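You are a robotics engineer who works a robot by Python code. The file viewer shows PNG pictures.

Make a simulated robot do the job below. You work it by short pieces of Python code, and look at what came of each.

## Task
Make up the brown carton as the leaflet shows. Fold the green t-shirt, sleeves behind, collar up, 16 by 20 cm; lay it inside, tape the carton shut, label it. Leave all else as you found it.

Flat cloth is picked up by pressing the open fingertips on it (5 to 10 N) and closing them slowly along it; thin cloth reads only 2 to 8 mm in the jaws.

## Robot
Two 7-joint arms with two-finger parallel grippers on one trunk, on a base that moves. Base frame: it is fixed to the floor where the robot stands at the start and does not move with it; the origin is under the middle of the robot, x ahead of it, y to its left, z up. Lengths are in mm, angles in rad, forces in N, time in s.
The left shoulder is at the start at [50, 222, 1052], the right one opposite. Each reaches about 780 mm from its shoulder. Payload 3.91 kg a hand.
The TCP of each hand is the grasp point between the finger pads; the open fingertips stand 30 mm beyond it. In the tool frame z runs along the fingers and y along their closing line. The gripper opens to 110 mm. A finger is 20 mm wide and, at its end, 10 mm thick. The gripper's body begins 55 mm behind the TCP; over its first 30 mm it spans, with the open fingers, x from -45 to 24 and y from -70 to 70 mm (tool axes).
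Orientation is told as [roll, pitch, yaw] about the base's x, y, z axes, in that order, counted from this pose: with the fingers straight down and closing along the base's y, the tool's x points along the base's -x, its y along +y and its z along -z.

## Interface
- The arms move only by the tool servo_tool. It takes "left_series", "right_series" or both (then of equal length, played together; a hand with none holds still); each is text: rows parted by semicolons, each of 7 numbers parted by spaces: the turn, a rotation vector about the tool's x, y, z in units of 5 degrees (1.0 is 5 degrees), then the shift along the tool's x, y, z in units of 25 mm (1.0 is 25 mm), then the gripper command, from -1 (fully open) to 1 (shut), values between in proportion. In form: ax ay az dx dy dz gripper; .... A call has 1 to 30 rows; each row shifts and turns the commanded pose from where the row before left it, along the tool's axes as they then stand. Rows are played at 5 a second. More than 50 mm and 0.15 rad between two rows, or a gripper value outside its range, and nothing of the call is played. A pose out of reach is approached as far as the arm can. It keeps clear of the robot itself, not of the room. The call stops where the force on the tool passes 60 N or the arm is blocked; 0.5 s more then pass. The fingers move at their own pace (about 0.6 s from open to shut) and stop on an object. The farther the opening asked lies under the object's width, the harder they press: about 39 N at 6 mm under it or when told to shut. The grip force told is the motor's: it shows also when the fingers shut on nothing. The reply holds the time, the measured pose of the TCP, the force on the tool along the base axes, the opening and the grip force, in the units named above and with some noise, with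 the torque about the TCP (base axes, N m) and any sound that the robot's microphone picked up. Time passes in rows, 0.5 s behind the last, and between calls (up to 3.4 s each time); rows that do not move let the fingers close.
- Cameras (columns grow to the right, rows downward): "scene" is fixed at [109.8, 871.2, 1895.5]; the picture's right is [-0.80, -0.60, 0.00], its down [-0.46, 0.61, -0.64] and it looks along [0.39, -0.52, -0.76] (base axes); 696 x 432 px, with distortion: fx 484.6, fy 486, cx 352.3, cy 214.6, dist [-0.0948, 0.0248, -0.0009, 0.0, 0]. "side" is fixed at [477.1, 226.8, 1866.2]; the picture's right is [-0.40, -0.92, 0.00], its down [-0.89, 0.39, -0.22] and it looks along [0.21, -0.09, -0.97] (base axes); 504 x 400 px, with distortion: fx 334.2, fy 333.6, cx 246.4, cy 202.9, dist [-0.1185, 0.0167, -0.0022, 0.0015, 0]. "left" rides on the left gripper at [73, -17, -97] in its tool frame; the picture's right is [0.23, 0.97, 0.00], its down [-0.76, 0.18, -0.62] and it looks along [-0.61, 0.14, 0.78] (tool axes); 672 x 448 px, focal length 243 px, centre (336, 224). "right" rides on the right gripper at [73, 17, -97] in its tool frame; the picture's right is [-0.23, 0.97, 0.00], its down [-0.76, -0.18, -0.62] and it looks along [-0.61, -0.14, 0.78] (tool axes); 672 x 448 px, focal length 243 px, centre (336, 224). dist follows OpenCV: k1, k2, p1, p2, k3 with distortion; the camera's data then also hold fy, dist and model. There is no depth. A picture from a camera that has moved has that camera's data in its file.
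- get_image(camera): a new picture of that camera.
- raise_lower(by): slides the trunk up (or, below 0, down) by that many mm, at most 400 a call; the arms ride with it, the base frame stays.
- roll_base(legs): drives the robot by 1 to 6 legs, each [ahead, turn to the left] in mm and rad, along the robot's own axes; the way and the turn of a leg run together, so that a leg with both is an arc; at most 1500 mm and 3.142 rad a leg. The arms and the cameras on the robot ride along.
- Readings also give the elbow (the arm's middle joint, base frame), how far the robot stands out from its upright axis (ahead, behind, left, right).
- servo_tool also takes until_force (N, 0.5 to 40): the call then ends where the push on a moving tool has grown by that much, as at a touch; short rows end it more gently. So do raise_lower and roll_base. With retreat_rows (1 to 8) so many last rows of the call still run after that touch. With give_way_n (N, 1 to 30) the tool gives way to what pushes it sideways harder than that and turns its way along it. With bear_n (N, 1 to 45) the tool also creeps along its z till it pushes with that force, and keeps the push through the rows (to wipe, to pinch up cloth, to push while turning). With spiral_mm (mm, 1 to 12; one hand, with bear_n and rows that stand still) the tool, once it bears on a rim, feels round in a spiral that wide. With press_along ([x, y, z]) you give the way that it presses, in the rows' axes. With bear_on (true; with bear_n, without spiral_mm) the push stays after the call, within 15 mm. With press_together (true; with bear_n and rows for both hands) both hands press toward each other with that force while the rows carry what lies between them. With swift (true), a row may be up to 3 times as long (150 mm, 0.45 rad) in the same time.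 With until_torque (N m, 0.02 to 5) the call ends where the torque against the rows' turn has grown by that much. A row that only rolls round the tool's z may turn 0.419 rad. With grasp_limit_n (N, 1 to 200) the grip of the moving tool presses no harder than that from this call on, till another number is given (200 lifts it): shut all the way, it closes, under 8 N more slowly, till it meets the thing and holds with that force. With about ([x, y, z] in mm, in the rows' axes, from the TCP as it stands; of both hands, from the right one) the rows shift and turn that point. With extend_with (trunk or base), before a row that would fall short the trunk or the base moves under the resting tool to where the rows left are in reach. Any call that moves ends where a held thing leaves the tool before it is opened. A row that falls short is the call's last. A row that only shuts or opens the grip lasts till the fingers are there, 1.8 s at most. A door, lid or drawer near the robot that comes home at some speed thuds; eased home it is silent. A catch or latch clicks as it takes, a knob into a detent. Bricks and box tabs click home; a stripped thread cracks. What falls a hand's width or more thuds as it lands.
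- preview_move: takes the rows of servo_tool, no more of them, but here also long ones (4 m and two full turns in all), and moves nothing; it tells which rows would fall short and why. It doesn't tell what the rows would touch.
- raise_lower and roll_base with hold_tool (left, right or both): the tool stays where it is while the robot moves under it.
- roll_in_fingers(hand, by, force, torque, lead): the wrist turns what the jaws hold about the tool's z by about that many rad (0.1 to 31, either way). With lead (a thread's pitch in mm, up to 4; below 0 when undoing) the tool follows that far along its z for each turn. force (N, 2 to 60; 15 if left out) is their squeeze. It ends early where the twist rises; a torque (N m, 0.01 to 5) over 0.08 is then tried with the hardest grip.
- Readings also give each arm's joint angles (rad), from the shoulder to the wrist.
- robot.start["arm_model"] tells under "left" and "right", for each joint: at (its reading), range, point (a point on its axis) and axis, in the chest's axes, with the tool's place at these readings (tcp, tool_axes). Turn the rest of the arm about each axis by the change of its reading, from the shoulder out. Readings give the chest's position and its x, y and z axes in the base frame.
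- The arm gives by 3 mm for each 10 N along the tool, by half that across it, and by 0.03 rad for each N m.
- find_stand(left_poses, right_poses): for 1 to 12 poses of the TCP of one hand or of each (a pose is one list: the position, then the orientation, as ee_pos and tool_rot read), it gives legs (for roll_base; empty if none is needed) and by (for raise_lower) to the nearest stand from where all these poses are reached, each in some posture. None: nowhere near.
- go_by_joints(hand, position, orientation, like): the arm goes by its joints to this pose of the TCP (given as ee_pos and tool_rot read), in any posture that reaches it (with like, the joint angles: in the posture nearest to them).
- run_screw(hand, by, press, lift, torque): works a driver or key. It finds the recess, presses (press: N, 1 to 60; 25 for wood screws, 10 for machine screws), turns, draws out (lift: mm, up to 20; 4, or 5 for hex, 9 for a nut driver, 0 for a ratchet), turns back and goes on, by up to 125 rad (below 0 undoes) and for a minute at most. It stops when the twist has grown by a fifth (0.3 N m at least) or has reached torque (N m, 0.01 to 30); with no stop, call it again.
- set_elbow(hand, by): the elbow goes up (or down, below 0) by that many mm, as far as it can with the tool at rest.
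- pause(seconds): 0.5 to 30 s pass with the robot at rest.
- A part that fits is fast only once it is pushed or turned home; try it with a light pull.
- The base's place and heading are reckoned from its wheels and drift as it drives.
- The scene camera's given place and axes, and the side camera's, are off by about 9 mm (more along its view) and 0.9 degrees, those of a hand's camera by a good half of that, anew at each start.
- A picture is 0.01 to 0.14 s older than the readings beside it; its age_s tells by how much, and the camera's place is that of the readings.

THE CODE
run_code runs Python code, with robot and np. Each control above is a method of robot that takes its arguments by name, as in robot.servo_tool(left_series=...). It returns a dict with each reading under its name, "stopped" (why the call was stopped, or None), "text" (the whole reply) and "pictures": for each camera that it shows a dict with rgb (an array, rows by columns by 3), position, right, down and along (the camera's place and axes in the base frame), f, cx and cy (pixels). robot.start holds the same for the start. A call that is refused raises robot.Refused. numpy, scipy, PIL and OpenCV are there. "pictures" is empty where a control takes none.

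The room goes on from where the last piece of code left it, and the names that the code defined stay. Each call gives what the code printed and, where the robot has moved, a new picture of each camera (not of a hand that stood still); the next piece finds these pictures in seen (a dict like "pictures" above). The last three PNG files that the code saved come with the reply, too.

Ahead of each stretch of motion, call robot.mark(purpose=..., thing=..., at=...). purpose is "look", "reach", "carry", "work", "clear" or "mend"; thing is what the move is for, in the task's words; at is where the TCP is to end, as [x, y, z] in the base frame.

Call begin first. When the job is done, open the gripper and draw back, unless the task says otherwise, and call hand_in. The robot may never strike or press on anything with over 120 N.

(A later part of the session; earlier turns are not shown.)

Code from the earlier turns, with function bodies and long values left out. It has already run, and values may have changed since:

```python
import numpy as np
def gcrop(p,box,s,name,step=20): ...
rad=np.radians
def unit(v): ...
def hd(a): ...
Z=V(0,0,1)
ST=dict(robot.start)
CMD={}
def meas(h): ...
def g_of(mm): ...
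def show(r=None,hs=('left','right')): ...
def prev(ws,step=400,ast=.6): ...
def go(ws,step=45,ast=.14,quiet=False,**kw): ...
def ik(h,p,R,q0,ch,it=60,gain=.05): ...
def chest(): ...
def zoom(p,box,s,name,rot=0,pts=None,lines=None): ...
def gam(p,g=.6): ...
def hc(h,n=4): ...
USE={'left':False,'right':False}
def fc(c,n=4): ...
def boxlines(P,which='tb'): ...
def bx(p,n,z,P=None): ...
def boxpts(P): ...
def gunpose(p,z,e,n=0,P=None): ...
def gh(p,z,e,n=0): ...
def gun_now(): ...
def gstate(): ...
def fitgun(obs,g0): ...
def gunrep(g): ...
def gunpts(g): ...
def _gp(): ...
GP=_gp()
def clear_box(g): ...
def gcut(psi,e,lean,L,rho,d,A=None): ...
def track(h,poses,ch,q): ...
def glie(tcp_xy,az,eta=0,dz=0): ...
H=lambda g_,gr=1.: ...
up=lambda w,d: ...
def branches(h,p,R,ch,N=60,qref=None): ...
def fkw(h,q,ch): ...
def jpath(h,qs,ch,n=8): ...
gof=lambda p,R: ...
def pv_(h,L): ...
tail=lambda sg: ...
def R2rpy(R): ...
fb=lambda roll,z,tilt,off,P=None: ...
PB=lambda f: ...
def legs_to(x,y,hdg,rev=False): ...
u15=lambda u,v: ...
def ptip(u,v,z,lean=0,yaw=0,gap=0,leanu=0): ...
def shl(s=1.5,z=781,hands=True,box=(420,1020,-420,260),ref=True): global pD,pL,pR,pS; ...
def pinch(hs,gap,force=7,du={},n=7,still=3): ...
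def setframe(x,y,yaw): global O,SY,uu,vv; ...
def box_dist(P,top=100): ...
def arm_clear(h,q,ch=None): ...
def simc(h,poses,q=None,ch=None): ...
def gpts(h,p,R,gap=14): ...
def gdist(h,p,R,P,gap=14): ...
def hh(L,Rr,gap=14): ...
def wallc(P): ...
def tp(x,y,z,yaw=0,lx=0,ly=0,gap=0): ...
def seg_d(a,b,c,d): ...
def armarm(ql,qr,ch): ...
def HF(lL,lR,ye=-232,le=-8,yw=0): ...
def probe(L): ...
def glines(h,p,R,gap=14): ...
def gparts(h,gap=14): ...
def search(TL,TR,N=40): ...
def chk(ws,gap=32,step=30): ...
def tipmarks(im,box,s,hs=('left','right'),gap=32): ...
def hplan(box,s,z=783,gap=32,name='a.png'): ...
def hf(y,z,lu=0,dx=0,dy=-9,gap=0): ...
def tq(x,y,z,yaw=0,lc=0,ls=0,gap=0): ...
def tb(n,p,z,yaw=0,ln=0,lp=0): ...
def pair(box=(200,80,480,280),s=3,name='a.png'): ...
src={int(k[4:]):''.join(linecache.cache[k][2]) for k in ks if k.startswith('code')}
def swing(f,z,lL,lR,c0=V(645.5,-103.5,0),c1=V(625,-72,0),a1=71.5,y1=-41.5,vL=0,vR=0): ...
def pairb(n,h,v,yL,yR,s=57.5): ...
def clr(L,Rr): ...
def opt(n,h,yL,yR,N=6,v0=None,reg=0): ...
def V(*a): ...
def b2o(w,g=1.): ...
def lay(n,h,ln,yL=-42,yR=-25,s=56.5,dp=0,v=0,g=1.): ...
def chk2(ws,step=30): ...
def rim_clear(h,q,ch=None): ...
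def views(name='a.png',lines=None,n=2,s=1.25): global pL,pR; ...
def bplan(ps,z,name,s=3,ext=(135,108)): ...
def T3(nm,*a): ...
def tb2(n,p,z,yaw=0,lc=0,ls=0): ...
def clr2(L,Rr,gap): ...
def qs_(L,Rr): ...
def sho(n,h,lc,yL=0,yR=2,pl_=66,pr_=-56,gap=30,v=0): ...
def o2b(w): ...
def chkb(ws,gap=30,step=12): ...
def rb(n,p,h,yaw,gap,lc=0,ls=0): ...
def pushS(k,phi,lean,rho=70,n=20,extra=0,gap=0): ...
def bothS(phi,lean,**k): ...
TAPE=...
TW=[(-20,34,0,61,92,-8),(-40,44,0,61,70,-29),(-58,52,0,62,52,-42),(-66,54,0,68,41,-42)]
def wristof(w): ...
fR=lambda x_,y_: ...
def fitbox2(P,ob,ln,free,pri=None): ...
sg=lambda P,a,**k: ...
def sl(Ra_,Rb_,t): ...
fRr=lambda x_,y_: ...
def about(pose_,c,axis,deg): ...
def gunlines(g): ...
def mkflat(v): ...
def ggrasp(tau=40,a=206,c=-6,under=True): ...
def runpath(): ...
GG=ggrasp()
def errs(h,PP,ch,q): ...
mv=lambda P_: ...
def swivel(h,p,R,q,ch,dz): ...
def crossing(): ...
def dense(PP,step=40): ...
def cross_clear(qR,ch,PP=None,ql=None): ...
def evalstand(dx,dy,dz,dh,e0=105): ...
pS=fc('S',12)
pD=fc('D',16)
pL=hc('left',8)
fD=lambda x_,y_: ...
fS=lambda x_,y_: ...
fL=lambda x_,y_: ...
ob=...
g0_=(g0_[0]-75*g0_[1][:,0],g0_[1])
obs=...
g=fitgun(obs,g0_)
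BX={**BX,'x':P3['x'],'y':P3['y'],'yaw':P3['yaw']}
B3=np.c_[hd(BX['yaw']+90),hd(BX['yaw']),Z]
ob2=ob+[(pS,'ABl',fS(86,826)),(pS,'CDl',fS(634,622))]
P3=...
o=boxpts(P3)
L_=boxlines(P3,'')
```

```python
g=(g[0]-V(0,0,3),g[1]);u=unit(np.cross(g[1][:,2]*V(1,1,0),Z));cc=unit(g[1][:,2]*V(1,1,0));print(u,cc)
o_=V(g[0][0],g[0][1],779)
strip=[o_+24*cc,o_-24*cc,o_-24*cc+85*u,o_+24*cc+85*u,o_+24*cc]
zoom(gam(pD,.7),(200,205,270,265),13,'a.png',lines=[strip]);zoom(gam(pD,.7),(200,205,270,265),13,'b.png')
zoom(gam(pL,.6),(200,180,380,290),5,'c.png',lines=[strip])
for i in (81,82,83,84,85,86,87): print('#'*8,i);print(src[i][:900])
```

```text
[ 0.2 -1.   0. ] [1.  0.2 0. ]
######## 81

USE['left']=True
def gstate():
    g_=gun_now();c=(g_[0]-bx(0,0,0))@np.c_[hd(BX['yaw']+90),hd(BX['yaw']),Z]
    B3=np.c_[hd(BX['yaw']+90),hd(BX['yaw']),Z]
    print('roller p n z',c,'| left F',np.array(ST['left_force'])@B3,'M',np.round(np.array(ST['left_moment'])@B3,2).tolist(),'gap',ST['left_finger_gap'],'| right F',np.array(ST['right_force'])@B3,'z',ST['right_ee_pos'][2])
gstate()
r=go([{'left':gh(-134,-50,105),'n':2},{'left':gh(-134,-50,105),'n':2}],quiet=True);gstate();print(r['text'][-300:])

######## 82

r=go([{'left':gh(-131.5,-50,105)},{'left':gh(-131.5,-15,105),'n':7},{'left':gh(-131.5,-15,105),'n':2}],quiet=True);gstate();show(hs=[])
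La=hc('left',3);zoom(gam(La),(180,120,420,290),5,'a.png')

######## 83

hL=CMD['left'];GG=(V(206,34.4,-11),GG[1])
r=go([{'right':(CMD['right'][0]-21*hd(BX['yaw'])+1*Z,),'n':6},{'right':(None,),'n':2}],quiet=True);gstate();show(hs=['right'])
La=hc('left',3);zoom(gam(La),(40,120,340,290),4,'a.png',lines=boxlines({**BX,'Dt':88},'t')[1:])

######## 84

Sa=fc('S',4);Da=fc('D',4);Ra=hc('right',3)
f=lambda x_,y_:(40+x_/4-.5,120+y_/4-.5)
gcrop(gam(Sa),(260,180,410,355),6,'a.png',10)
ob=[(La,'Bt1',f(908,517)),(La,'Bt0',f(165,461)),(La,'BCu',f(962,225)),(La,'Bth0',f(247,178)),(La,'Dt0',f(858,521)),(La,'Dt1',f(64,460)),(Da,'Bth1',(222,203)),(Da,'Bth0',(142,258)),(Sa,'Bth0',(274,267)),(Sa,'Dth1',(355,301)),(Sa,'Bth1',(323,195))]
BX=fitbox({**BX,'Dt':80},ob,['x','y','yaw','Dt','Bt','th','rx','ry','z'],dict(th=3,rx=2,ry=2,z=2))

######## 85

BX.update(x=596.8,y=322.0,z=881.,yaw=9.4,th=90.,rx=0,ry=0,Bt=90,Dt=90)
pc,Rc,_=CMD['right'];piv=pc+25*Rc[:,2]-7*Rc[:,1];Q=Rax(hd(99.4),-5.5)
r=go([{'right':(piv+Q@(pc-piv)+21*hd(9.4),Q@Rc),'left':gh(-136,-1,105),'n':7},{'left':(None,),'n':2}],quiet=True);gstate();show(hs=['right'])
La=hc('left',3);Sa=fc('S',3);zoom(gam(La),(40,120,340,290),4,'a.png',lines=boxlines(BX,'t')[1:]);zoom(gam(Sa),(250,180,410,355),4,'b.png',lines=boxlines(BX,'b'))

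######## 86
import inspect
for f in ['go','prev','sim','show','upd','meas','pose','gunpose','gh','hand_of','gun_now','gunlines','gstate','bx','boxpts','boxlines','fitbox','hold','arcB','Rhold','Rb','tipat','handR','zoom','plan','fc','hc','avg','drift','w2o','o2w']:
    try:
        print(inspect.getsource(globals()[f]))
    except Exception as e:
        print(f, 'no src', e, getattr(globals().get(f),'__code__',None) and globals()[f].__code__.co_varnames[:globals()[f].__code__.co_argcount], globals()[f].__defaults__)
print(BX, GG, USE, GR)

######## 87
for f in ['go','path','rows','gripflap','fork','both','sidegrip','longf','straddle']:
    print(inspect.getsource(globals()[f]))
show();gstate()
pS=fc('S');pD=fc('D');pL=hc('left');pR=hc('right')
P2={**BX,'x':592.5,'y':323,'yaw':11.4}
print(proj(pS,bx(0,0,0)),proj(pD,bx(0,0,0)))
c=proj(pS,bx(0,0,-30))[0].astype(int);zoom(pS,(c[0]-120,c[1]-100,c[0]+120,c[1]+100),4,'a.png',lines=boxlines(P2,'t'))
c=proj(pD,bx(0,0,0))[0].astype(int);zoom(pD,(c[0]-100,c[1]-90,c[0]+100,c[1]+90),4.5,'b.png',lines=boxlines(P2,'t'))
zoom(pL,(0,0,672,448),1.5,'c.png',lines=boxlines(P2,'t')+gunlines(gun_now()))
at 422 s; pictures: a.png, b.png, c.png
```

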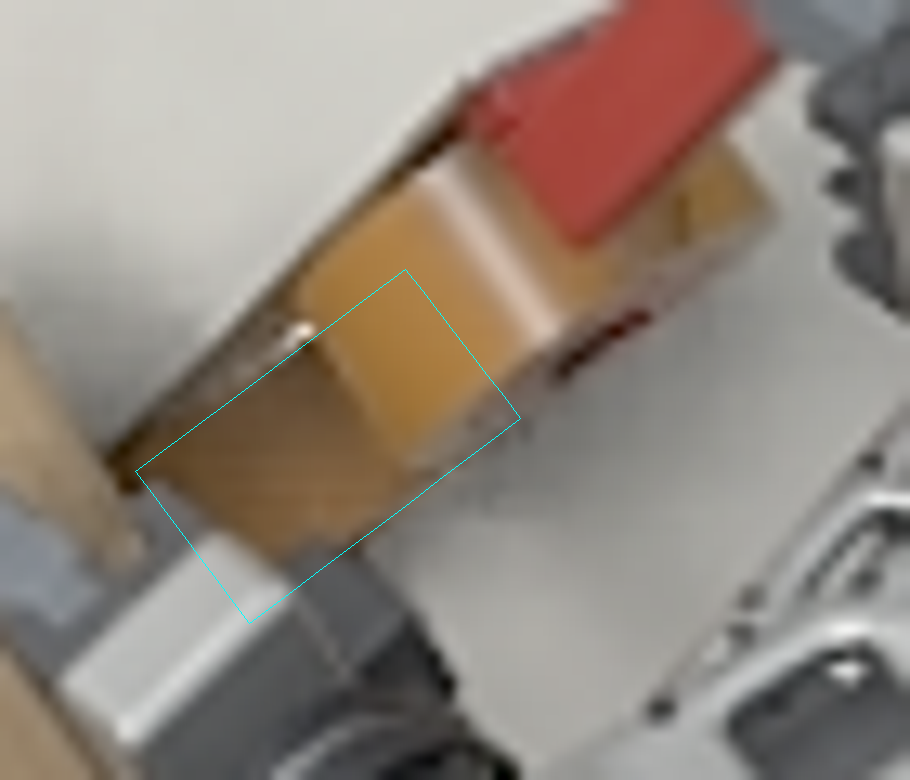

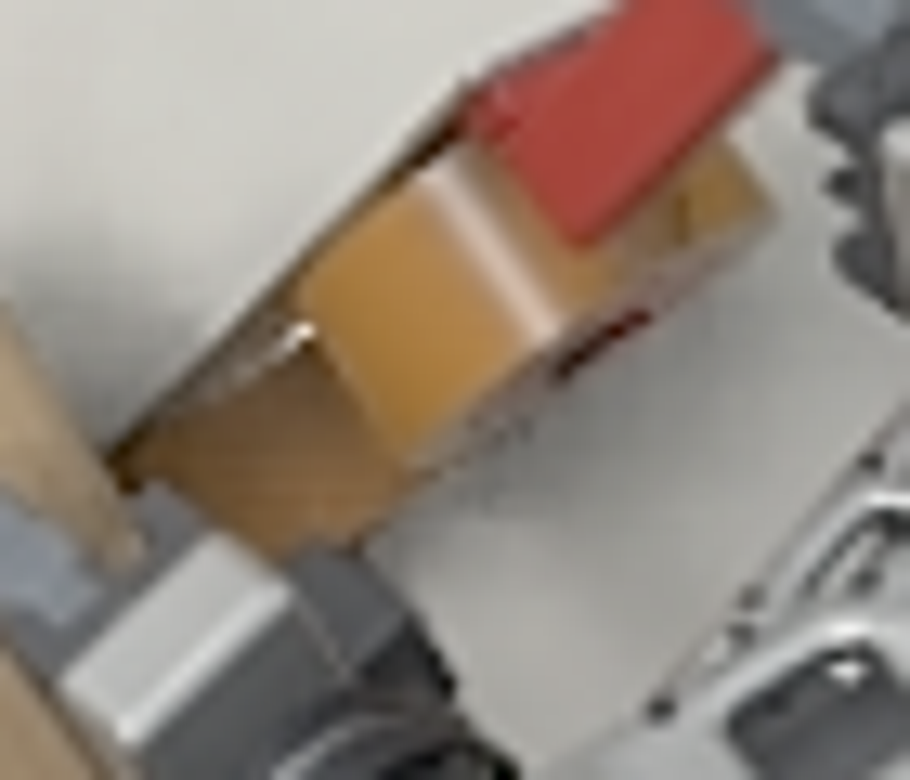

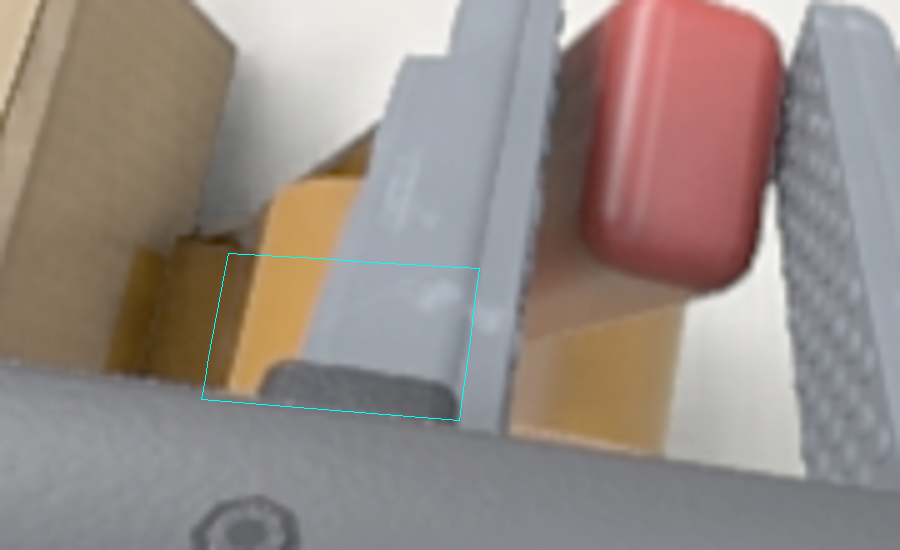

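```python
BX={**BX,'x':601.,'y':421.,'yaw':8.0,'z':782.5};B3=np.c_[hd(BX['yaw']+90),hd(BX['yaw']),Z]
O=V(626,279,791.5)
def gat(e,yaw,O=O):
    pv=hd(yaw+90);return (O,np.c_[pv*np.cos(rad(e))+Z*np.sin(rad(e)),-pv*np.sin(rad(e))+Z*np.cos(rad(e)),hd(yaw)])
def slideH(a,e,eh,yaw,gap):
    g_=gat(e,yaw);off=(gap-22)/2 if gap else 0
    return (g_[0]+g_[1]@V(a,34.4-off,-6),gat(eh,yaw)[1]@GG[1],g_of(gap) if gap else 1.)
print('cmd',CMD['left'][0],'meas',meas('left')[0],'model',slideH(288,121,106,11.5,27)[0])
print('cmd in gun',(CMD['left'][0]-O)@gat(121,12)[1],'meas in gun',(meas('left')[0]-O)@gat(121,12)[1])
SL=[slideH(272,120.5,110,11.5,37),slideH(255,119,114,11,36),slideH(238,116,115,10.5,35),slideH(220,113,113,10,34),slideH(206,111,111,9.5,34)]
pr,Rr=meas('right');tipR=pr+25*Rr[:,2]-6*Z
def rturn(d,sh=0): return (*(lambda w:(w[0]+sh*B3[:,0],w[1]))(about((pr,Rr),tipR,Z,d)),1.)
print('right tip',(tipR-bx(0,0,0))@B3,'finger heading',np.degrees(np.arctan2(Rr[1,2],Rr[0,2]))-8)
qL=np.array(ST['left_joint angles']);qRr=np.array(ST['right_joint angles'])
for d,sh in((0,0),(-15,5),(-25,10),(-35,10)):
    q_,e,ea,el=ik('right',*rturn(d,sh)[:2],qRr,chest(),40,0.);o=[]
    ql=qL
    for w in SL:
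        ql,e2,ea2,_=ik('left',*w[:2],ql,chest(),30,0.);o.append((armarm(ql,q_,chest()),round(max(e2,ea2))))
    print(d,sh,round(max(e,ea),1),np.round(q_,2).tolist(),el.round(),o)
print(pv_('left',SL))
```

```text
cmd [ 647.5  104.  1024.6] meas [ 647.6  100.5 1031.6] model [ 655.1  105.7 1021.9]
cmd in gun [290.3  30.5 -15.4] meas in gun [298.   29.8 -16. ]
right tip [-105.7   16.6    9.1] finger heading 18.437786714601327
0 0 0.0 [1.3, 0.15, -1.36, 2.0, -2.74, 1.69, -0.04] [572. -22. 947.] [((109, 92), 0), ((96, 80), 0), ((86, 63), 0), ((76, 43), 0), ((68, 28), 0)]
-15 5 0.0 [1.31, -0.02, -1.38, 1.84, -2.8, 1.92, 0.11] [562.  28. 949.] [((117, 131), 0), ((103, 117), 0), ((93, 98), 0), ((82, 76), 0), ((73, 60), 0)]
-25 10 2.7 [1.41, -0.13, -1.46, 1.7, -2.7, 1.99, 0.3] [557.  58. 977.] [((98, 151), 0), ((85, 138), 0), ((76, 119), 0), ((67, 98), 0), ((59, 81), 0)]
-35 10 2.8 [1.59, -0.21, -1.6, 1.55, -2.44, 1.99, 0.55] [ 549.   82. 1026.] [((57, 163), 0), ((45, 150), 0), ((40, 131), 0), ((34, 109), 0), ((30, 94), 0)]
5 rows: left hand would fall short: row 3, 4, 5 (row 3: the arm would meet the other arm; short by 11.0 mm and 0.017 rad; the last pose is in reach with the trunk moved by -50.0
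at 422 s; pictures: scene, side
```

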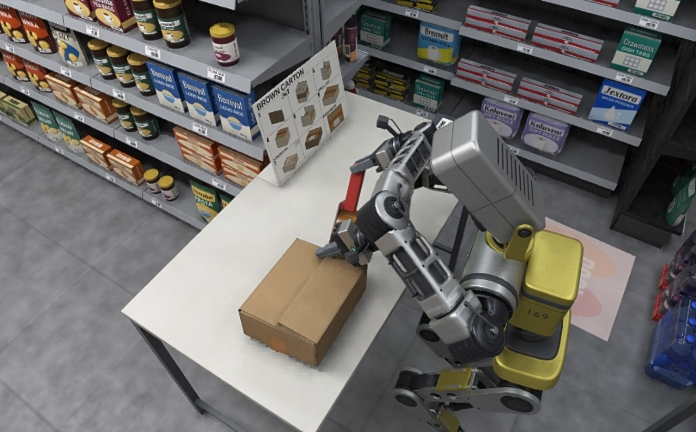

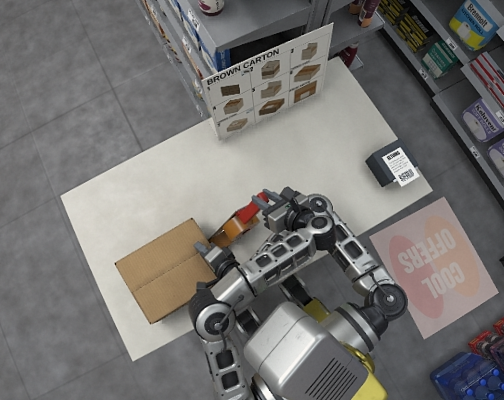

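```python
c_=chest();AN=bx(132,-8,-17)
def ev(dz,dh,d,e,a=206,full=False):
    ch=(c_[0],c_[1],c_[2]+dz,c_[3]+dh);Pr=rturn(d,8)
    q,e1,ea,el=ik('right',*Pr[:2],qRr,ch,40,0.);q,el=swivel('right',*Pr[:2],q,ch,-400)
    w=slideH(a,e,e,8.5,34);ql,e2,ea2,ell=ik('left',*w[:2],qL,ch,40)
    out=[round(max(e1,ea),1),round(max(e2,ea2),1),armarm(ql,q,ch),el.round().tolist(),np.round(q,2).tolist()]
    if full: out.append(errs('left',[w[:2]]+[gh(*w_) for w_ in TAPE[1:]]+[H(gcut(*w_)) for w_ in TW],ch,ql)[0])
    return out
for dz in(0,-50,-90,-130):
    for d in(0,-12,-22):
        print(dz,d,[ev(dz,0,d,e)[2] for e in(104,111,118)],ev(dz,0,d,111))
print(ev(-90,0,-12,111,full=True))
```

```text
0 0 [(84, 11), (79, 33), (70, 57)] [np.float64(0.0), np.float64(0.0), (79, 33), [561.0, -8.0, 917.0], [1.19, 0.09, -1.27, 1.97, -2.83, 1.73, -0.15]]
0 -12 [(84, 35), (76, 56), (64, 75)] [np.float64(0.0), np.float64(0.0), (76, 56), [561.0, 24.0, 941.0], [1.28, -0.01, -1.35, 1.86, -2.82, 1.89, 0.05]]
0 -22 [(78, 49), (68, 73), (56, 93)] [np.float64(1.3), np.float64(0.0), (68, 73), [557.0, 50.0, 960.0], [1.35, -0.1, -1.41, 1.75, -2.77, 1.99, 0.21]]
-50 0 [(94, 11), (93, 33), (90, 57)] [np.float64(0.0), np.float64(0.0), (93, 33), [557.0, 14.0, 871.0], [1.2, 0.01, -1.1, 1.96, -2.82, 1.84, -0.29]]
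-50 -12 [(98, 35), (93, 56), (87, 75)] [np.float64(0.0), np.float64(0.0), (93, 56), [559.0, 38.0, 900.0], [1.3, -0.06, -1.21, 1.85, -2.82, 1.98, -0.08]]
-50 -22 [(73, 49), (62, 73), (49, 93)] [np.float64(1.4), np.float64(0.0), (62, 73), [563.0, 51.0, 966.0], [1.54, -0.1, -1.4, 1.73, -2.57, 1.99, 0.26]]
-90 0 [(97, 11), (94, 33), (89, 57)] [np.float64(0.0), np.float64(0.0), (94, 33), [555.0, 34.0, 842.0], [1.23, -0.06, -0.99, 1.93, -2.82, 1.92, -0.39]]
-90 -12 [(91, 35), (86, 56), (78, 75)] [np.float64(0.0), np.float64(0.0), (86, 56), [568.0, 37.0, 912.0], [1.48, -0.05, -1.21, 1.82, -2.63, 1.97, -0.01]]
-90 -22 [(75, 49), (65, 73), (51, 93)] [np.float64(0.7), np.float64(0.0), (65, 73), [562.0, 51.0, 963.0], [1.66, -0.1, -1.36, 1.7, -2.45, 1.99, 0.25]]
-130 0 [(89, 11), (83, 33), (76, 57)] [np.float64(0.0), np.float64(0.0), (83, 33), [558.0, 46.0, 829.0], [1.32, -0.1, -0.91, 1.88, -2.77, 1.97, -0.43]]
-130 -12 [(90, 35), (85, 56), (81, 75)] [np.float64(0.1), np.float64(0.0), (85, 56), [567.0, 41.0, 903.0], [1.58, -0.07, -1.16, 1.77, -2.55, 1.99, -0.03]]
-130 -22 [(81, 49), (71, 72), (59, 92)] [np.float64(0.4), np.float64(0.0), (71, 72), [557.0, 51.0, 954.0], [1.77, -0.1, -1.32, 1.65, -2.36, 1.99, 0.22]]
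[np.float64(0.0), np.float64(0.0), (86, 56), [568.0, 37.0, 912.0], [1.48, -0.05, -1.21, 1.82, -2.63, 1.97, -0.01], [0, 0, 0, 0, 0, 0, 0, 0, 0, 0, 0, 0, 0, 0, 16, 14, 16]]
at 422 s; pictures: none, as the robot has not moved
```

```python
GGold=GG
def slideH(a,e,eh,yaw,gap,tau=40,c=-7):
    g_=gat(e,yaw);off=(gap-22)/2 if gap else 0
    return (g_[0]+g_[1]@V(a,34.4-off,c),gat(eh,yaw)[1]@ggrasp(tau)[1],g_of(gap) if gap else 1.)
for tau in(40,50,55):
  for a_ in(212,230):
    GG=ggrasp(tau,a_,-8)
    for d in(0,-12):
        Pr=rturn(d,8);q,e1,ea,el=ik('right',*Pr[:2],qRr,c_,40,0.);o=[]
        for e in(105,111):
            w=slideH(a_,e,e,8.5,34,tau);ql=ik('left',*w[:2],qL,c_,40)[0];o.append(armarm(ql,q,c_))
        print(tau,a_,d,o,end=' ')
    print('\n   ',errs('left',[w[:2]]+[gh(*w_) for w_ in TAPE[1:]]+[H(gcut(*w_)) for w_ in TW],c_,ql)[0])
    hand=(GG[0],GG[1]);hpts=np.array([[x_,y_,z_] for x_ in np.linspace(240,292,14) for y_ in(23.4,34.4,45.4) for z_ in(-16,0,17)])
    print('    handle to body/camera',[round(float((np.linalg.norm(np.maximum(np.abs((((hpts-hand[0])@hand[1])-c)@Q)-e_,0),axis=1)).min()),1) for c,e_,Q in gparts('left',22)])
GG=GGold
```

```text
40 212 0 [(78, 18), (70, 35)] 40 212 -12 [(83, 41), (75, 61)] 
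    [0, 0, 0, 0, 0, 0, 0, 0, 0, 0, 0, 0, 0, 0, 10, 13, 20]
    handle to body/camera [7.5, 5.3, 19.4, 51.9, 48.8, 60.5, 53.1, 34.9, 48.6, 100.5]
40 230 0 [(92, 33), (84, 46)] 40 230 -12 [(98, 52), (89, 73)] 
    [0, 0, 0, 0, 0, 0, 0, 0, 0, 0, 0, 0, 0, 4, 25, 21, 14]
    handle to body/camera [0.0, 0.7, 19.4, 51.2, 56.4, 62.3, 58.1, 52.3, 62.5, 110.2]
50 212 0 [(96, 35), (88, 46)] 50 212 -12 [(100, 47), (92, 69)] 
    [0, 0, 0, 0, 0, 0, 0, 0, 0, 0, 0, 0, 0, 16, 15, 16, 22]
    handle to body/camera [6.9, 0.9, 9.8, 46.9, 36.8, 46.7, 40.0, 34.6, 41.9, 90.1]
50 230 0 [(109, 42), (101, 57)] 50 230 -12 [(115, 60), (106, 80)] 
    [0, 0, 0, 0, 0, 0, 0, 0, 0, 0, 0, 0, 0, 33, 31, 24, 17]
    handle to body/camera [0.0, 0.0, 9.8, 46.9, 49.4, 52.8, 49.8, 52.4, 57.6, 103.4]
55 212 0 [(104, 38), (96, 52)] 55 212 -12 [(109, 50), (100, 71)] 
    [0, 0, 0, 0, 0, 0, 0, 0, 0, 0, 0, 0, 0, 25, 23, 17, 17]
    handle to body/camera [7.5, 0.0, 5.0, 44.1, 32.1, 40.1, 34.2, 34.5, 39.4, 85.9]
55 230 0 [(117, 45), (109, 61)] 55 230 -12 [(123, 64), (114, 83)] 
    [0, 0, 0, 0, 0, 0, 0, 0, 0, 0, 0, 0, 0, 32, 28, 19, 22]
    handle to body/camera [0.0, 0.0, 4.7, 44.1, 46.6, 48.7, 46.7, 52.3, 55.8, 100.6]
at 422 s; pictures: none, as the robot has not moved
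```

```python
USE['left']=True;USE['right']=False
pr,Rr=meas('right');tipR=pr+25*Rr[:,2]-6*Z
def rturn(d,sh=0,dz=0): return (*(lambda w:(w[0]+sh*B3[:,0]+dz*Z,w[1]))(about((pr,Rr),tipR,Z,d)),1.)
cl=CMD['left']
ws1=[{'left':(cl[0],cl[1],g_of(36)),'n':3,'gnow':1},{'left':slideH(276,120,109,9.5,37,43,-10),'right':rturn(-4,4),'n':2},{'left':slideH(260,117,113,9,36,47,-9),'right':rturn(-8,8),'n':2},{'left':slideH(246,113,112,8.7,35,50,-9),'right':rturn(-12,8),'n':2}]
ws2=[{'left':slideH(233,109,109,8.5,34,52,-9),'n':2},{'left':slideH(220,106,106,8.3,34,52,-9),'n':2}]
print(cl[0],[w['left'][0] for w in ws1+ws2])
rp=prev(ws1+ws2)
if 'every row is in reach' in rp['text']:
    robot.mark(purpose='mend',thing='tape gun, slid in the jaws',at=[float(v) for v in ws2[-1]['left'][0]])
    r=go(ws1)
    pS=fc('S',6);pD=fc('D',8);pL=hc('left',4);L_=gunlines(gat(113,8.7))+boxlines(BX,'')
    zoom(gam(pD),(100,170,290,335),5,'a.png',lines=L_);zoom(gam(pL,.6),(100,60,450,300),3,'b.png',lines=L_);zoom(gam(pS),(225,150,420,380),4,'c.png',lines=L_)
```

```text
[ 647.5  104.  1024.6] [array([ 647.5,  104. , 1024.6]), array([ 642.8,  118.3, 1017.1]), array([ 639.4,  136.9, 1010.7]), array([ 635.5,  157.2, 1007. ]), array([ 632.3,  176.1, 1002.6]), array([629.8, 190.7, 995.1])]
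6 rows: every row is in reach
t 425.2 stopped: None base [191.2, 147.8, 0.211] chest [191.5, 149.2, 1021.7]
left [ 637.9  153.7 1008.1] rpy [-27.6  37.  171.4] F [-0.5 -4.7  2.6] M [-0.03, 0.12, 0.34] gap 36.9 gf 1.2 q [2.08, -0.17, -1.64, 1.48, -1.79, 1.77, 1.37] elb [458.0, 362.0, 1161.0]
right [612.2 320.2 910.4] rpy [ 55.5   8.3 -81.9] F [2.3 2.  3.5] M [-0.08, -0.35, 0.2] gap 0.0 gf 30.3 q [1.39, 0.01, -1.44, 1.86, -2.71, 1.85, 0.16] elb [570.0, 20.0, 970.0]
  >> left joints allow a turn about the tool's z of: [0.175, -0.873] | right joints allow a turn about the tool's z of: [2.967, 0.0] | stops so far: 2
  rows 9 / 9 err {'left': [4.4, 0.5], 'right': [2.1, 0.7]}
at 425 s; pictures: scene, right, left, side, a.png, b.png, c.png
```

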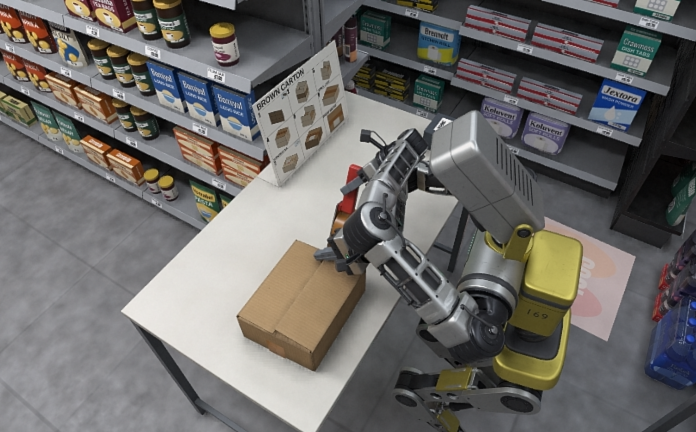

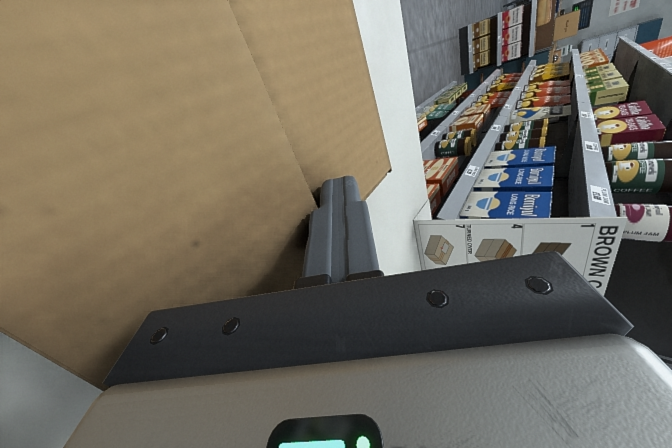

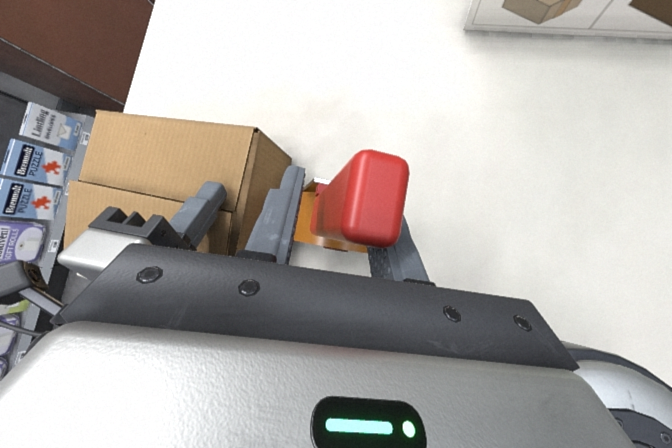

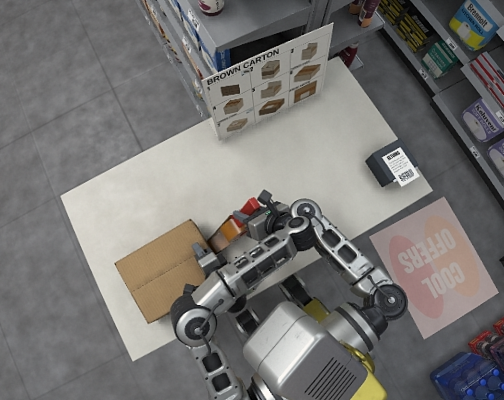

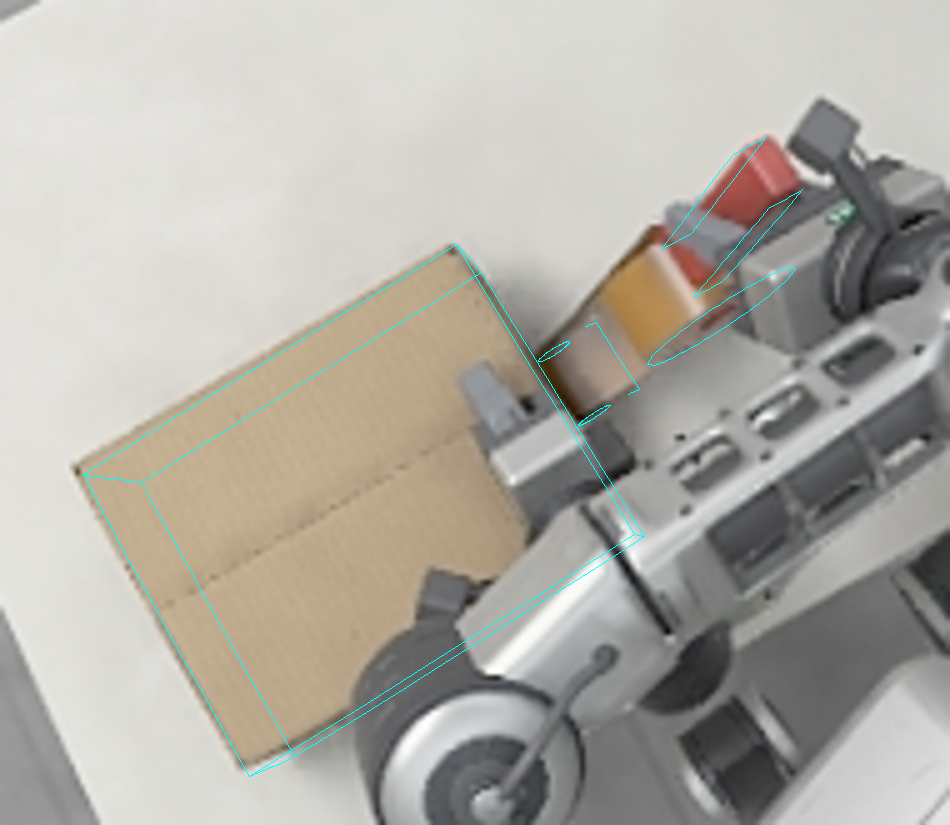

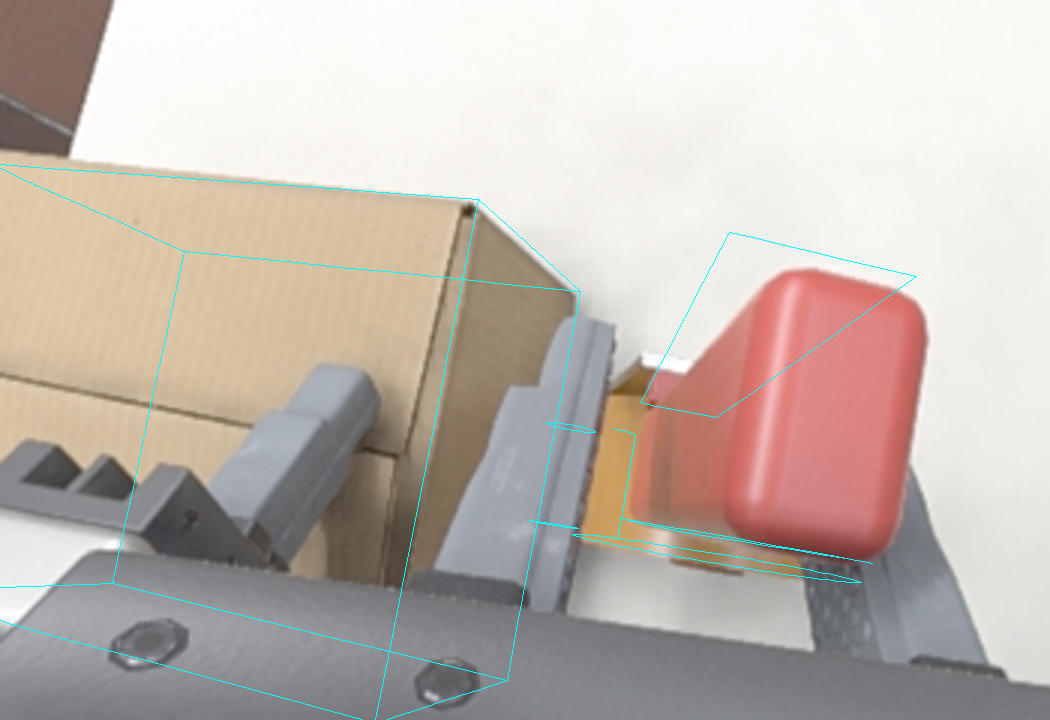

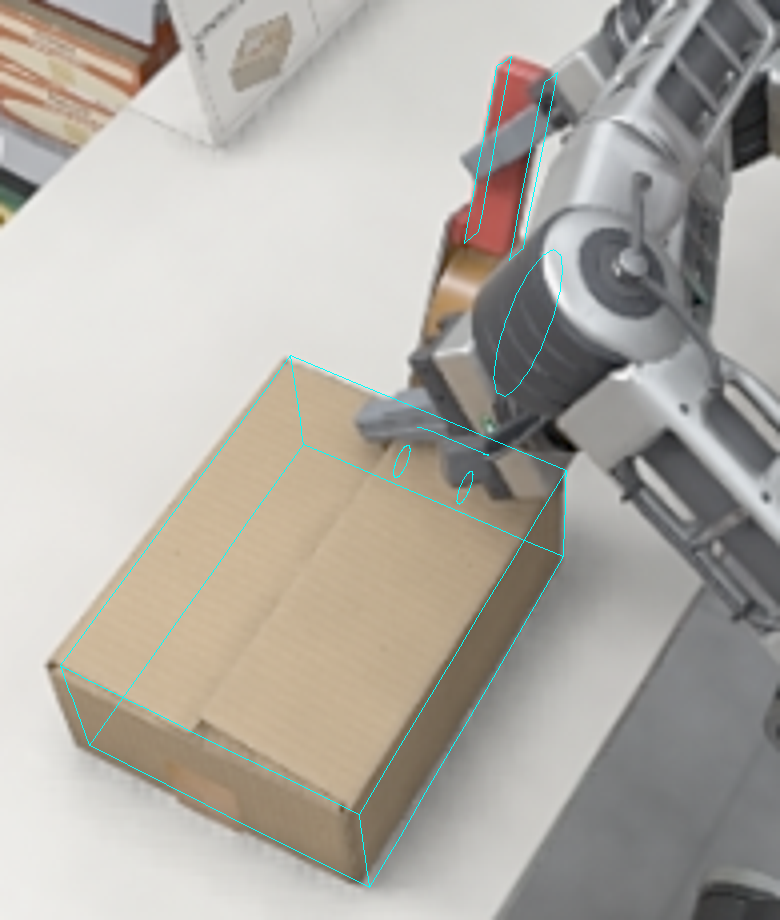

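```python
USE['left']=True
wf=slideH(220,105,105,8.3,34,52,-9);wc=(wf[0]+3*gat(105,8.3)[1][:,1],wf[1],1.)
r=go(ws2[:1]+[{'left':wf,'n':2},{'left':wc,'n':4,'gnow':1}]);show(hs=['right'])
GG=ggrasp(52,220,-9)
pS=fc('S',8);pD=fc('D',10);pL=hc('left',4);pR=hc('right',3);g=gun_now();L_=gunlines(g)+boxlines(BX,'');gstate()
zoom(gam(pD),(100,170,290,335),5,'a.png',lines=L_);zoom(gam(pL,.6),(100,30,480,300),3,'b.png',lines=L_);zoom(gam(pS),(225,150,420,380),4.5,'c.png',lines=L_)
```

```text
t 427.7 stopped: None base [191.2, 147.8, 0.211] chest [191.4, 149.2, 1021.6]
left [631.6 188.  996.5] rpy [-19.8  36.8 176.6] F [-1.8 -1.3  1.1] M [0.44, 0.09, 0.2] gap 22.0 gf 39.6 q [2.06, -0.0, -1.64, 1.65, -1.77, 1.7, 1.45] elb [456.0, 411.0, 1160.0]
  >> left joints allow a turn about the tool's z of: [0.175, -0.873] | stops so far: 2
  rows 8 / 8 err {'left': [3.9, 1.0]}
t 427.7 stopped: None base [191.2, 147.8, 0.211] chest [191.4, 149.2, 1021.6]
right [612.  320.3 910.4] rpy [ 55.5   8.3 -81.9] F [1.5 1.6 4.1] M [-0.08, -0.33, 0.21] gap 0.0 gf 30.3 q [1.39, 0.01, -1.44, 1.86, -2.71, 1.85, 0.16] elb [570.0, 20.0, 970.0]
  >> left joints allow a turn about the tool's z of: [0.175, -0.873] | stops so far: 2
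roller p n z [-142.     7.5  -88.3] | left F [-1.  -2.   1.1] M [0.03, 0.45, 0.2] gap 22.0 | right F [1.4 1.7 4.1] z 910.4
at 428 s; pictures: scene, left, side, a.png, b.png, c.png
```

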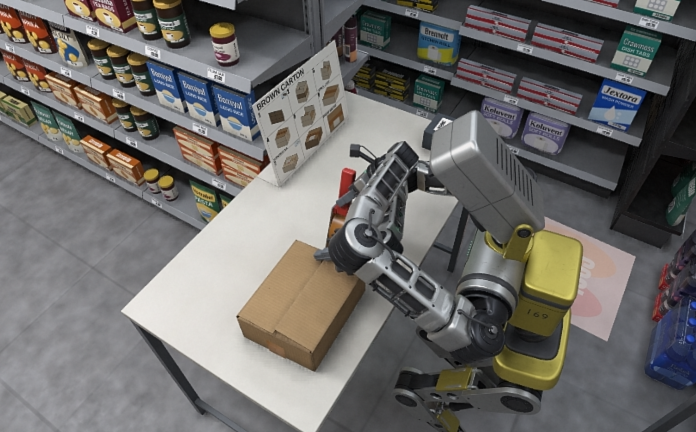

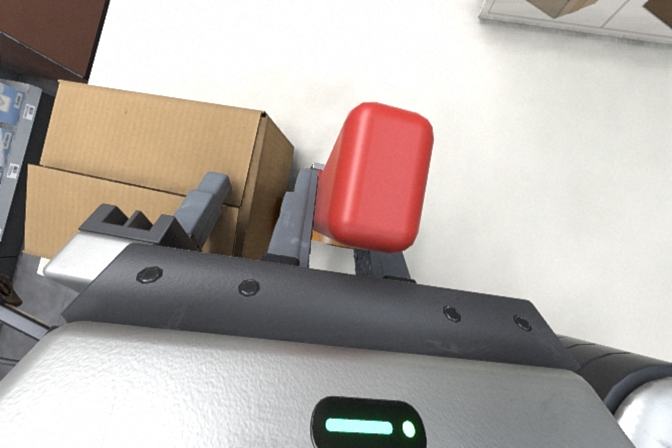

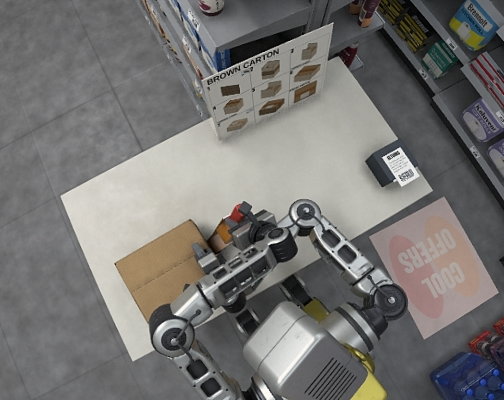

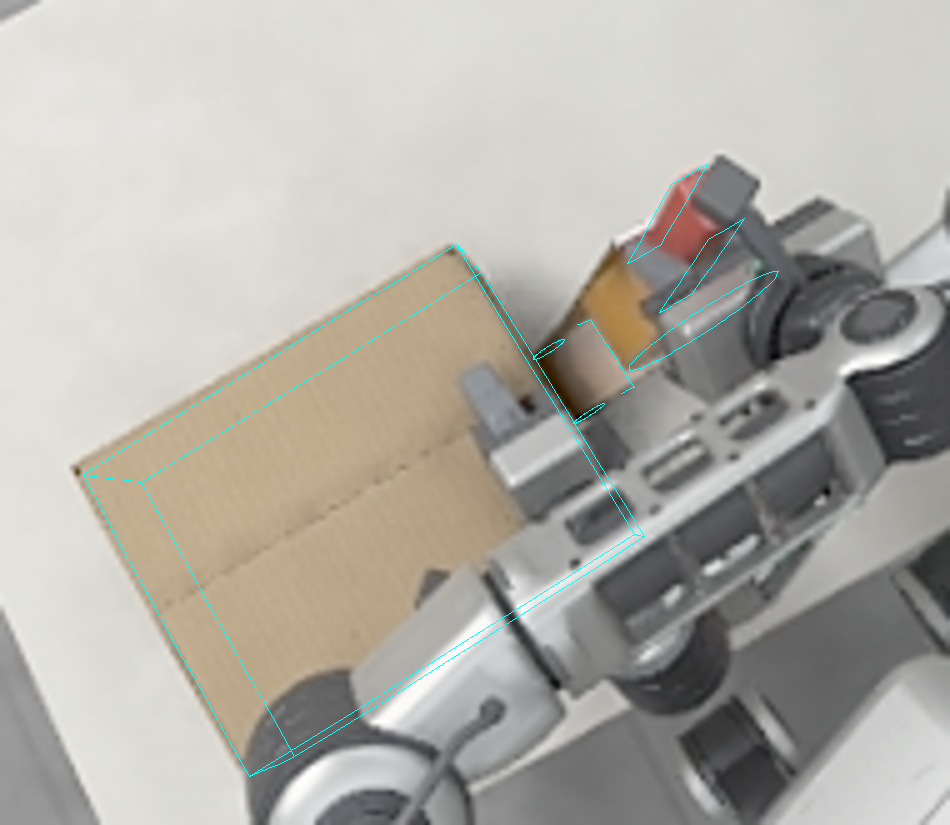

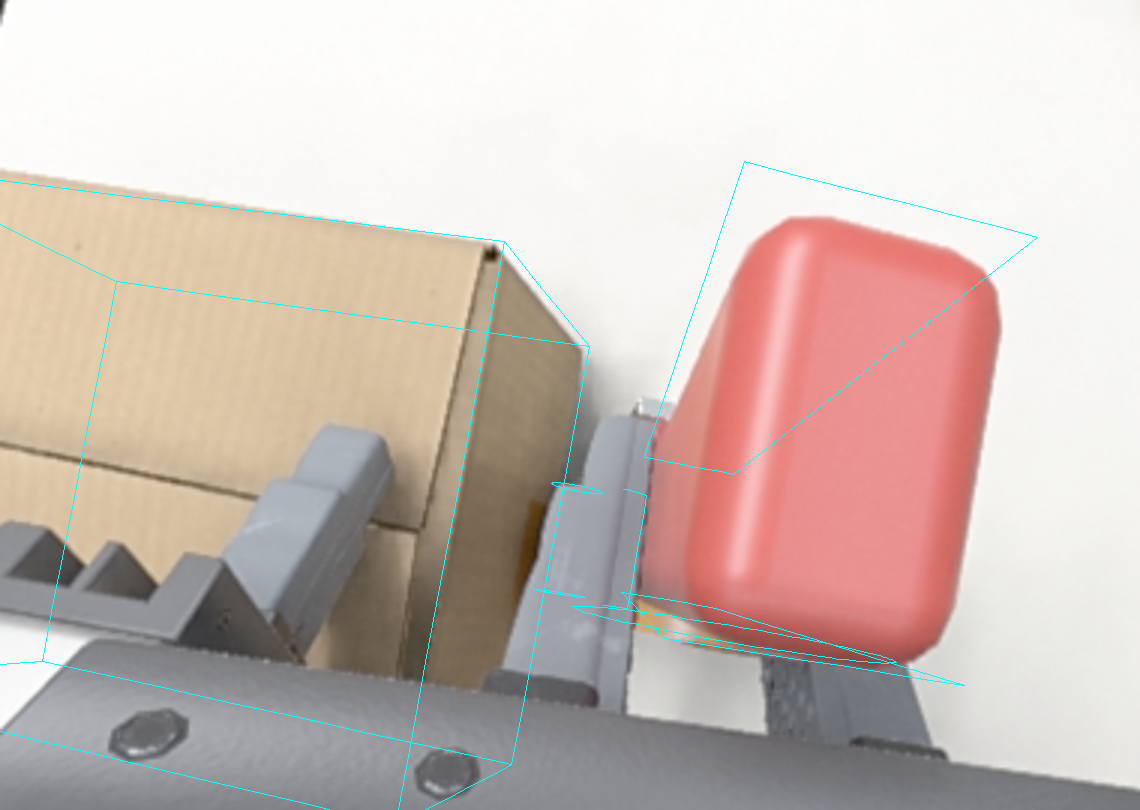

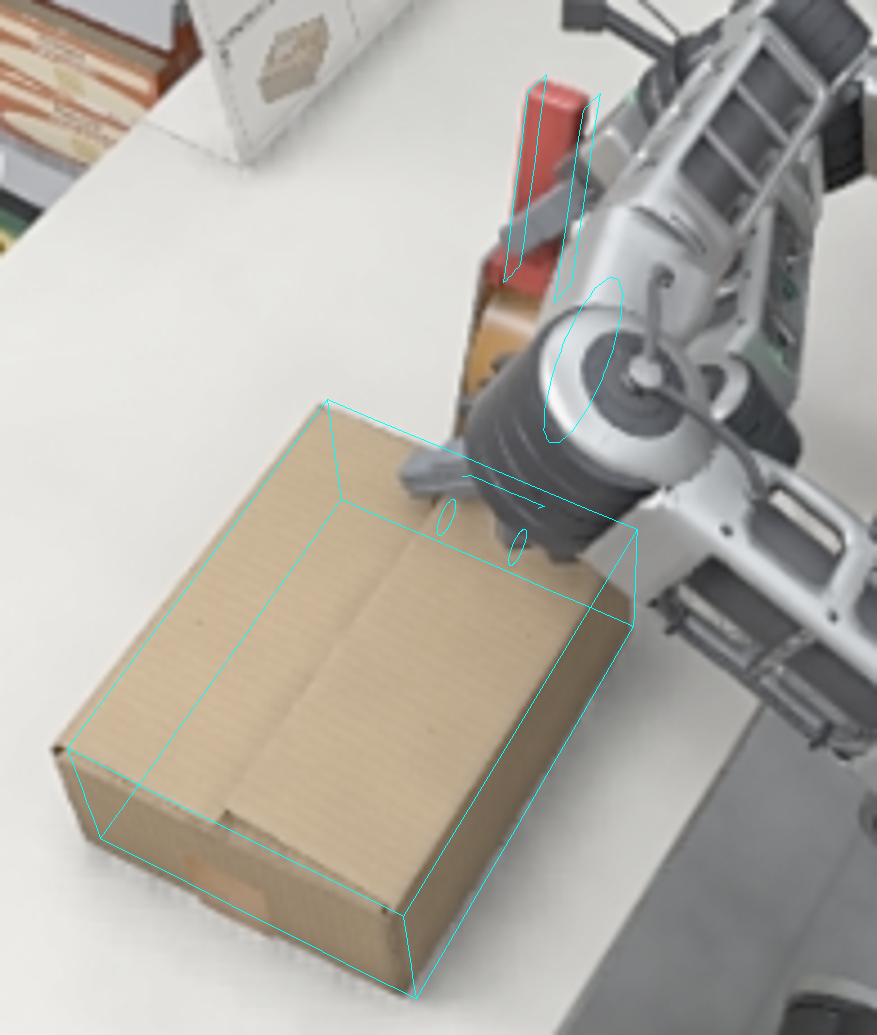

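```python
GG=ggrasp(52,222,-9);La0=pL
fD=lambda x_,y_:(100+x_/5-.5,170+y_/5-.5);fS=lambda x_,y_:(225+x_/4.5-.5,150+y_/4.5-.5);fL=lambda x_,y_:(100+x_/3-.5,30+y_/3-.5)
ob=[(pL,'BCu',fL(499,244)),(pL,'BCl',fL(583,350)),(pL,'ABu',(58.5,80)),(pL,'Dt0',fL(415,531)),(pL,'Dt1',(27,165)),(pL,'Bt1',fL(421,527)),(pR,'BCu',(391.5,171)),
    (pD,'BCu',fD(453,243)),(pD,'ABu',fD(72,468)),(pS,'BCu',fS(320,401)),(pS,'ABu',fS(52,747)),(pS,'DAu',fS(388,913)),(pS,'DAl',fS(408,993)),(pS,'Dt1',fS(228,812))]
P3=fitbox2(BX,ob,[],['x','y','z','yaw','th','Dt','rx'],dict(Dt=5,z=1.5))
P4=fitbox2(BX,ob[:7],[],['x','y','yaw','th','Dt'],dict(Dt=5,th=2))
for P_ in(P3,P4):
    o=boxpts(P_);m=(o['BCl']+o['CDl'])/2;Bq=np.c_[hd(P_['yaw']+90),hd(P_['yaw']),Z]
    print('roller from wall foot',((gun_now()[0]-m)@Bq).round(1),'right tip',((meas('right')[0]+25*meas('right')[1][:,2]-6*Z-m)@Bq).round(1))
```

```text
{'x': 602.6, 'y': 423.1, 'z': 782.8, 'yaw': 6.5, 'th': 91.4, 'Dt': 83.3, 'rx': -0.2}
res [-0.7 -0.   0.4 -0.4 -0.1  0.2  0.1  1.9  0.1 -0.7  0.7 -0.9  0.2 -0.6  0.2  0.9  0.8  0.   1.6  0.2  1.  -0.   0.8  0.5 -0.7  0.9 -0.4 -0.8]
{'x': 602.4, 'y': 424.0, 'yaw': 6.5, 'th': 90.9, 'Dt': 83.8}
res [-0.2  0.3  0.4 -0.3 -0.1  0.3 -0.3  1.7  0.1 -0.6  1.2 -0.9 -0.5 -0.4]
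roller from wall foot [-12.6   9.5   9. ] right tip [ 29.9  18.3 107.2]
roller from wall foot [-13.6   9.4   9.8] right tip [ 29.   18.3 107.9]
at 428 s; pictures: none, as the robot has not moved
```

```python
BX={**BX,'x':602.5,'y':423.5,'yaw':6.7,'z':782.7,'th':91};B3=np.c_[hd(BX['yaw']+90),hd(BX['yaw']),Z];AN=bx(132,-8,-17)
print(GP.min(0),GP.max(0),len(GP))
HP=np.array([[x_,y_,z_] for x_ in np.linspace(165,292,14) for y_ in(23.4,45.4) for z_ in(-16,17)])
w_=np.linspace(0,2*np.pi,37);RP_=np.array([[101.9+r_*np.cos(w),63.9+r_*np.sin(w),t] for w in w_ for r_ in(53.5,) for t in(-26,0,26)])
TP=np.array([[8+s*(68-8),-9+s*(105+9),t] for s in np.linspace(0,1,10) for t in(-24,0,24)])
GA=np.r_[GP,HP,RP_]
def gcl(w,Pr=None):
    Pr=Pr or meas('right');g_=gunpose(*w);Lh=gh(*w);q=ik('right',*Pr[:2],np.array(ST['right_joint angles']),chest(),30,0.)[0];ql,e,ea,_=ik('left',*Lh[:2],np.array(ST['left_joint angles']),chest(),40,0.)
    return round(gdist('right',*Pr[:2],GA@g_[1].T+g_[0],0)),armarm(ql,q,chest()),round(max(e,ea))
for w in [(-136,-45,105,4),(-136,-15,105,2.5),(-139,3,105,2),(-136,12,105,2),(-130,16.5,105,2),(-124,15,105,2),(-120,13,105,2),(-130,16.5,112,2),(-124,15,112,2),(-120,13,112,2),(-116,12,112,2)]: print(w,gcl(w))
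```

```text
[-17.  -18.9 -25. ] [155.4 117.4  31. ] 288
(-136, -45, 105, 4) (27, (136, 76), 0)
(-136, -15, 105, 2.5) (20, (163, 91), 0)
(-139, 3, 105, 2) (14, (180, 103), 0)
(-136, 12, 105, 2) (8, (188, 107), 0)
(-130, 16.5, 105, 2) (6, (192, 107), 0)
(-124, 15, 105, 2) (1, (190, 103), 0)
(-120, 13, 105, 2) (-3, (188, 100), 0)
(-130, 16.5, 112, 2) (6, (180, 114), 0)
(-124, 15, 112, 2) (1, (178, 109), 0)
(-120, 13, 112, 2) (-3, (176, 105), 0)
(-116, 12, 112, 2) (-5, (174, 102), 0)
at 428 s; pictures: none, as the robot has not moved
```

```python
USE['left']=False;USE['right']=False
pr,Rr=meas('right')
robot.mark(purpose='work',thing='tape up the right end wall',at=[float(v) for v in gh(-136,-15,105,2.5)[0]])
ws=[{'left':gh(-142,-83,105,7.5),'right':(pr-2*Z,Rr,1.),'n':2},{'left':gh(-138,-68,105,5.5),'n':3},{'left':gh(-136.5,-48,105,4),'n':3},{'left':gh(-136.5,-16,105,2.5),'n':4},{'left':(None,),'n':2}]
r=go(ws);gstate();USE['left']=USE['right']=True
pS=fc('S',8);pD=fc('D',10);pL=hc('left',4);g=gun_now();L_=gunlines(g)[:2]+boxlines(BX,'')
zoom(gam(pD),(170,190,270,290),9,'a.png');zoom(gam(pL,.6),(100,30,480,300),3,'b.png',lines=L_);zoom(gam(pS),(270,150,400,300),6,'c.png')
```

```text
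t 430.6 stopped: None base [191.2, 147.8, 0.211] chest [191.5, 149.1, 1022.4]
left [ 623.   197.3 1072.4] rpy [-16.5  36.8 176.5] F [ 0.1 -4.5 -3.4] M [-0.67, 0.21, 0.12] gap 21.7 gf 39.1 q [2.16, 0.06, -1.52, 1.6, -1.67, 1.74, 1.32] elb [436.0, 428.0, 1189.0]
right [612.1 320.3 909.6] rpy [ 55.6   8.4 -81.9] F [1.7 2.  5.2] M [-0.06, -0.47, 0.1] gap 0.0 gf 30.1 q [1.44, 0.01, -1.48, 1.86, -2.66, 1.83, 0.21] elb [572.0, 19.0, 983.0]
  >> left joints allow a turn about the tool's z of: [4.189, -1.745] | right joints allow a turn about the tool's z of: [2.967, -1.571] | stops so far: 2
  rows 14 / 14 err {'left': [0.5, 1.9], 'right': [1.2, 0.1]}
roller p n z [-143.1    3.   -18.7] | left F [-4.5 -0.4 -3.4] M [0.29, -0.64, 0.12] gap 21.7 | right F [1.8 1.9 5.2] z 909.6
at 431 s; pictures: scene, left, side, a.png, b.png, c.png
```

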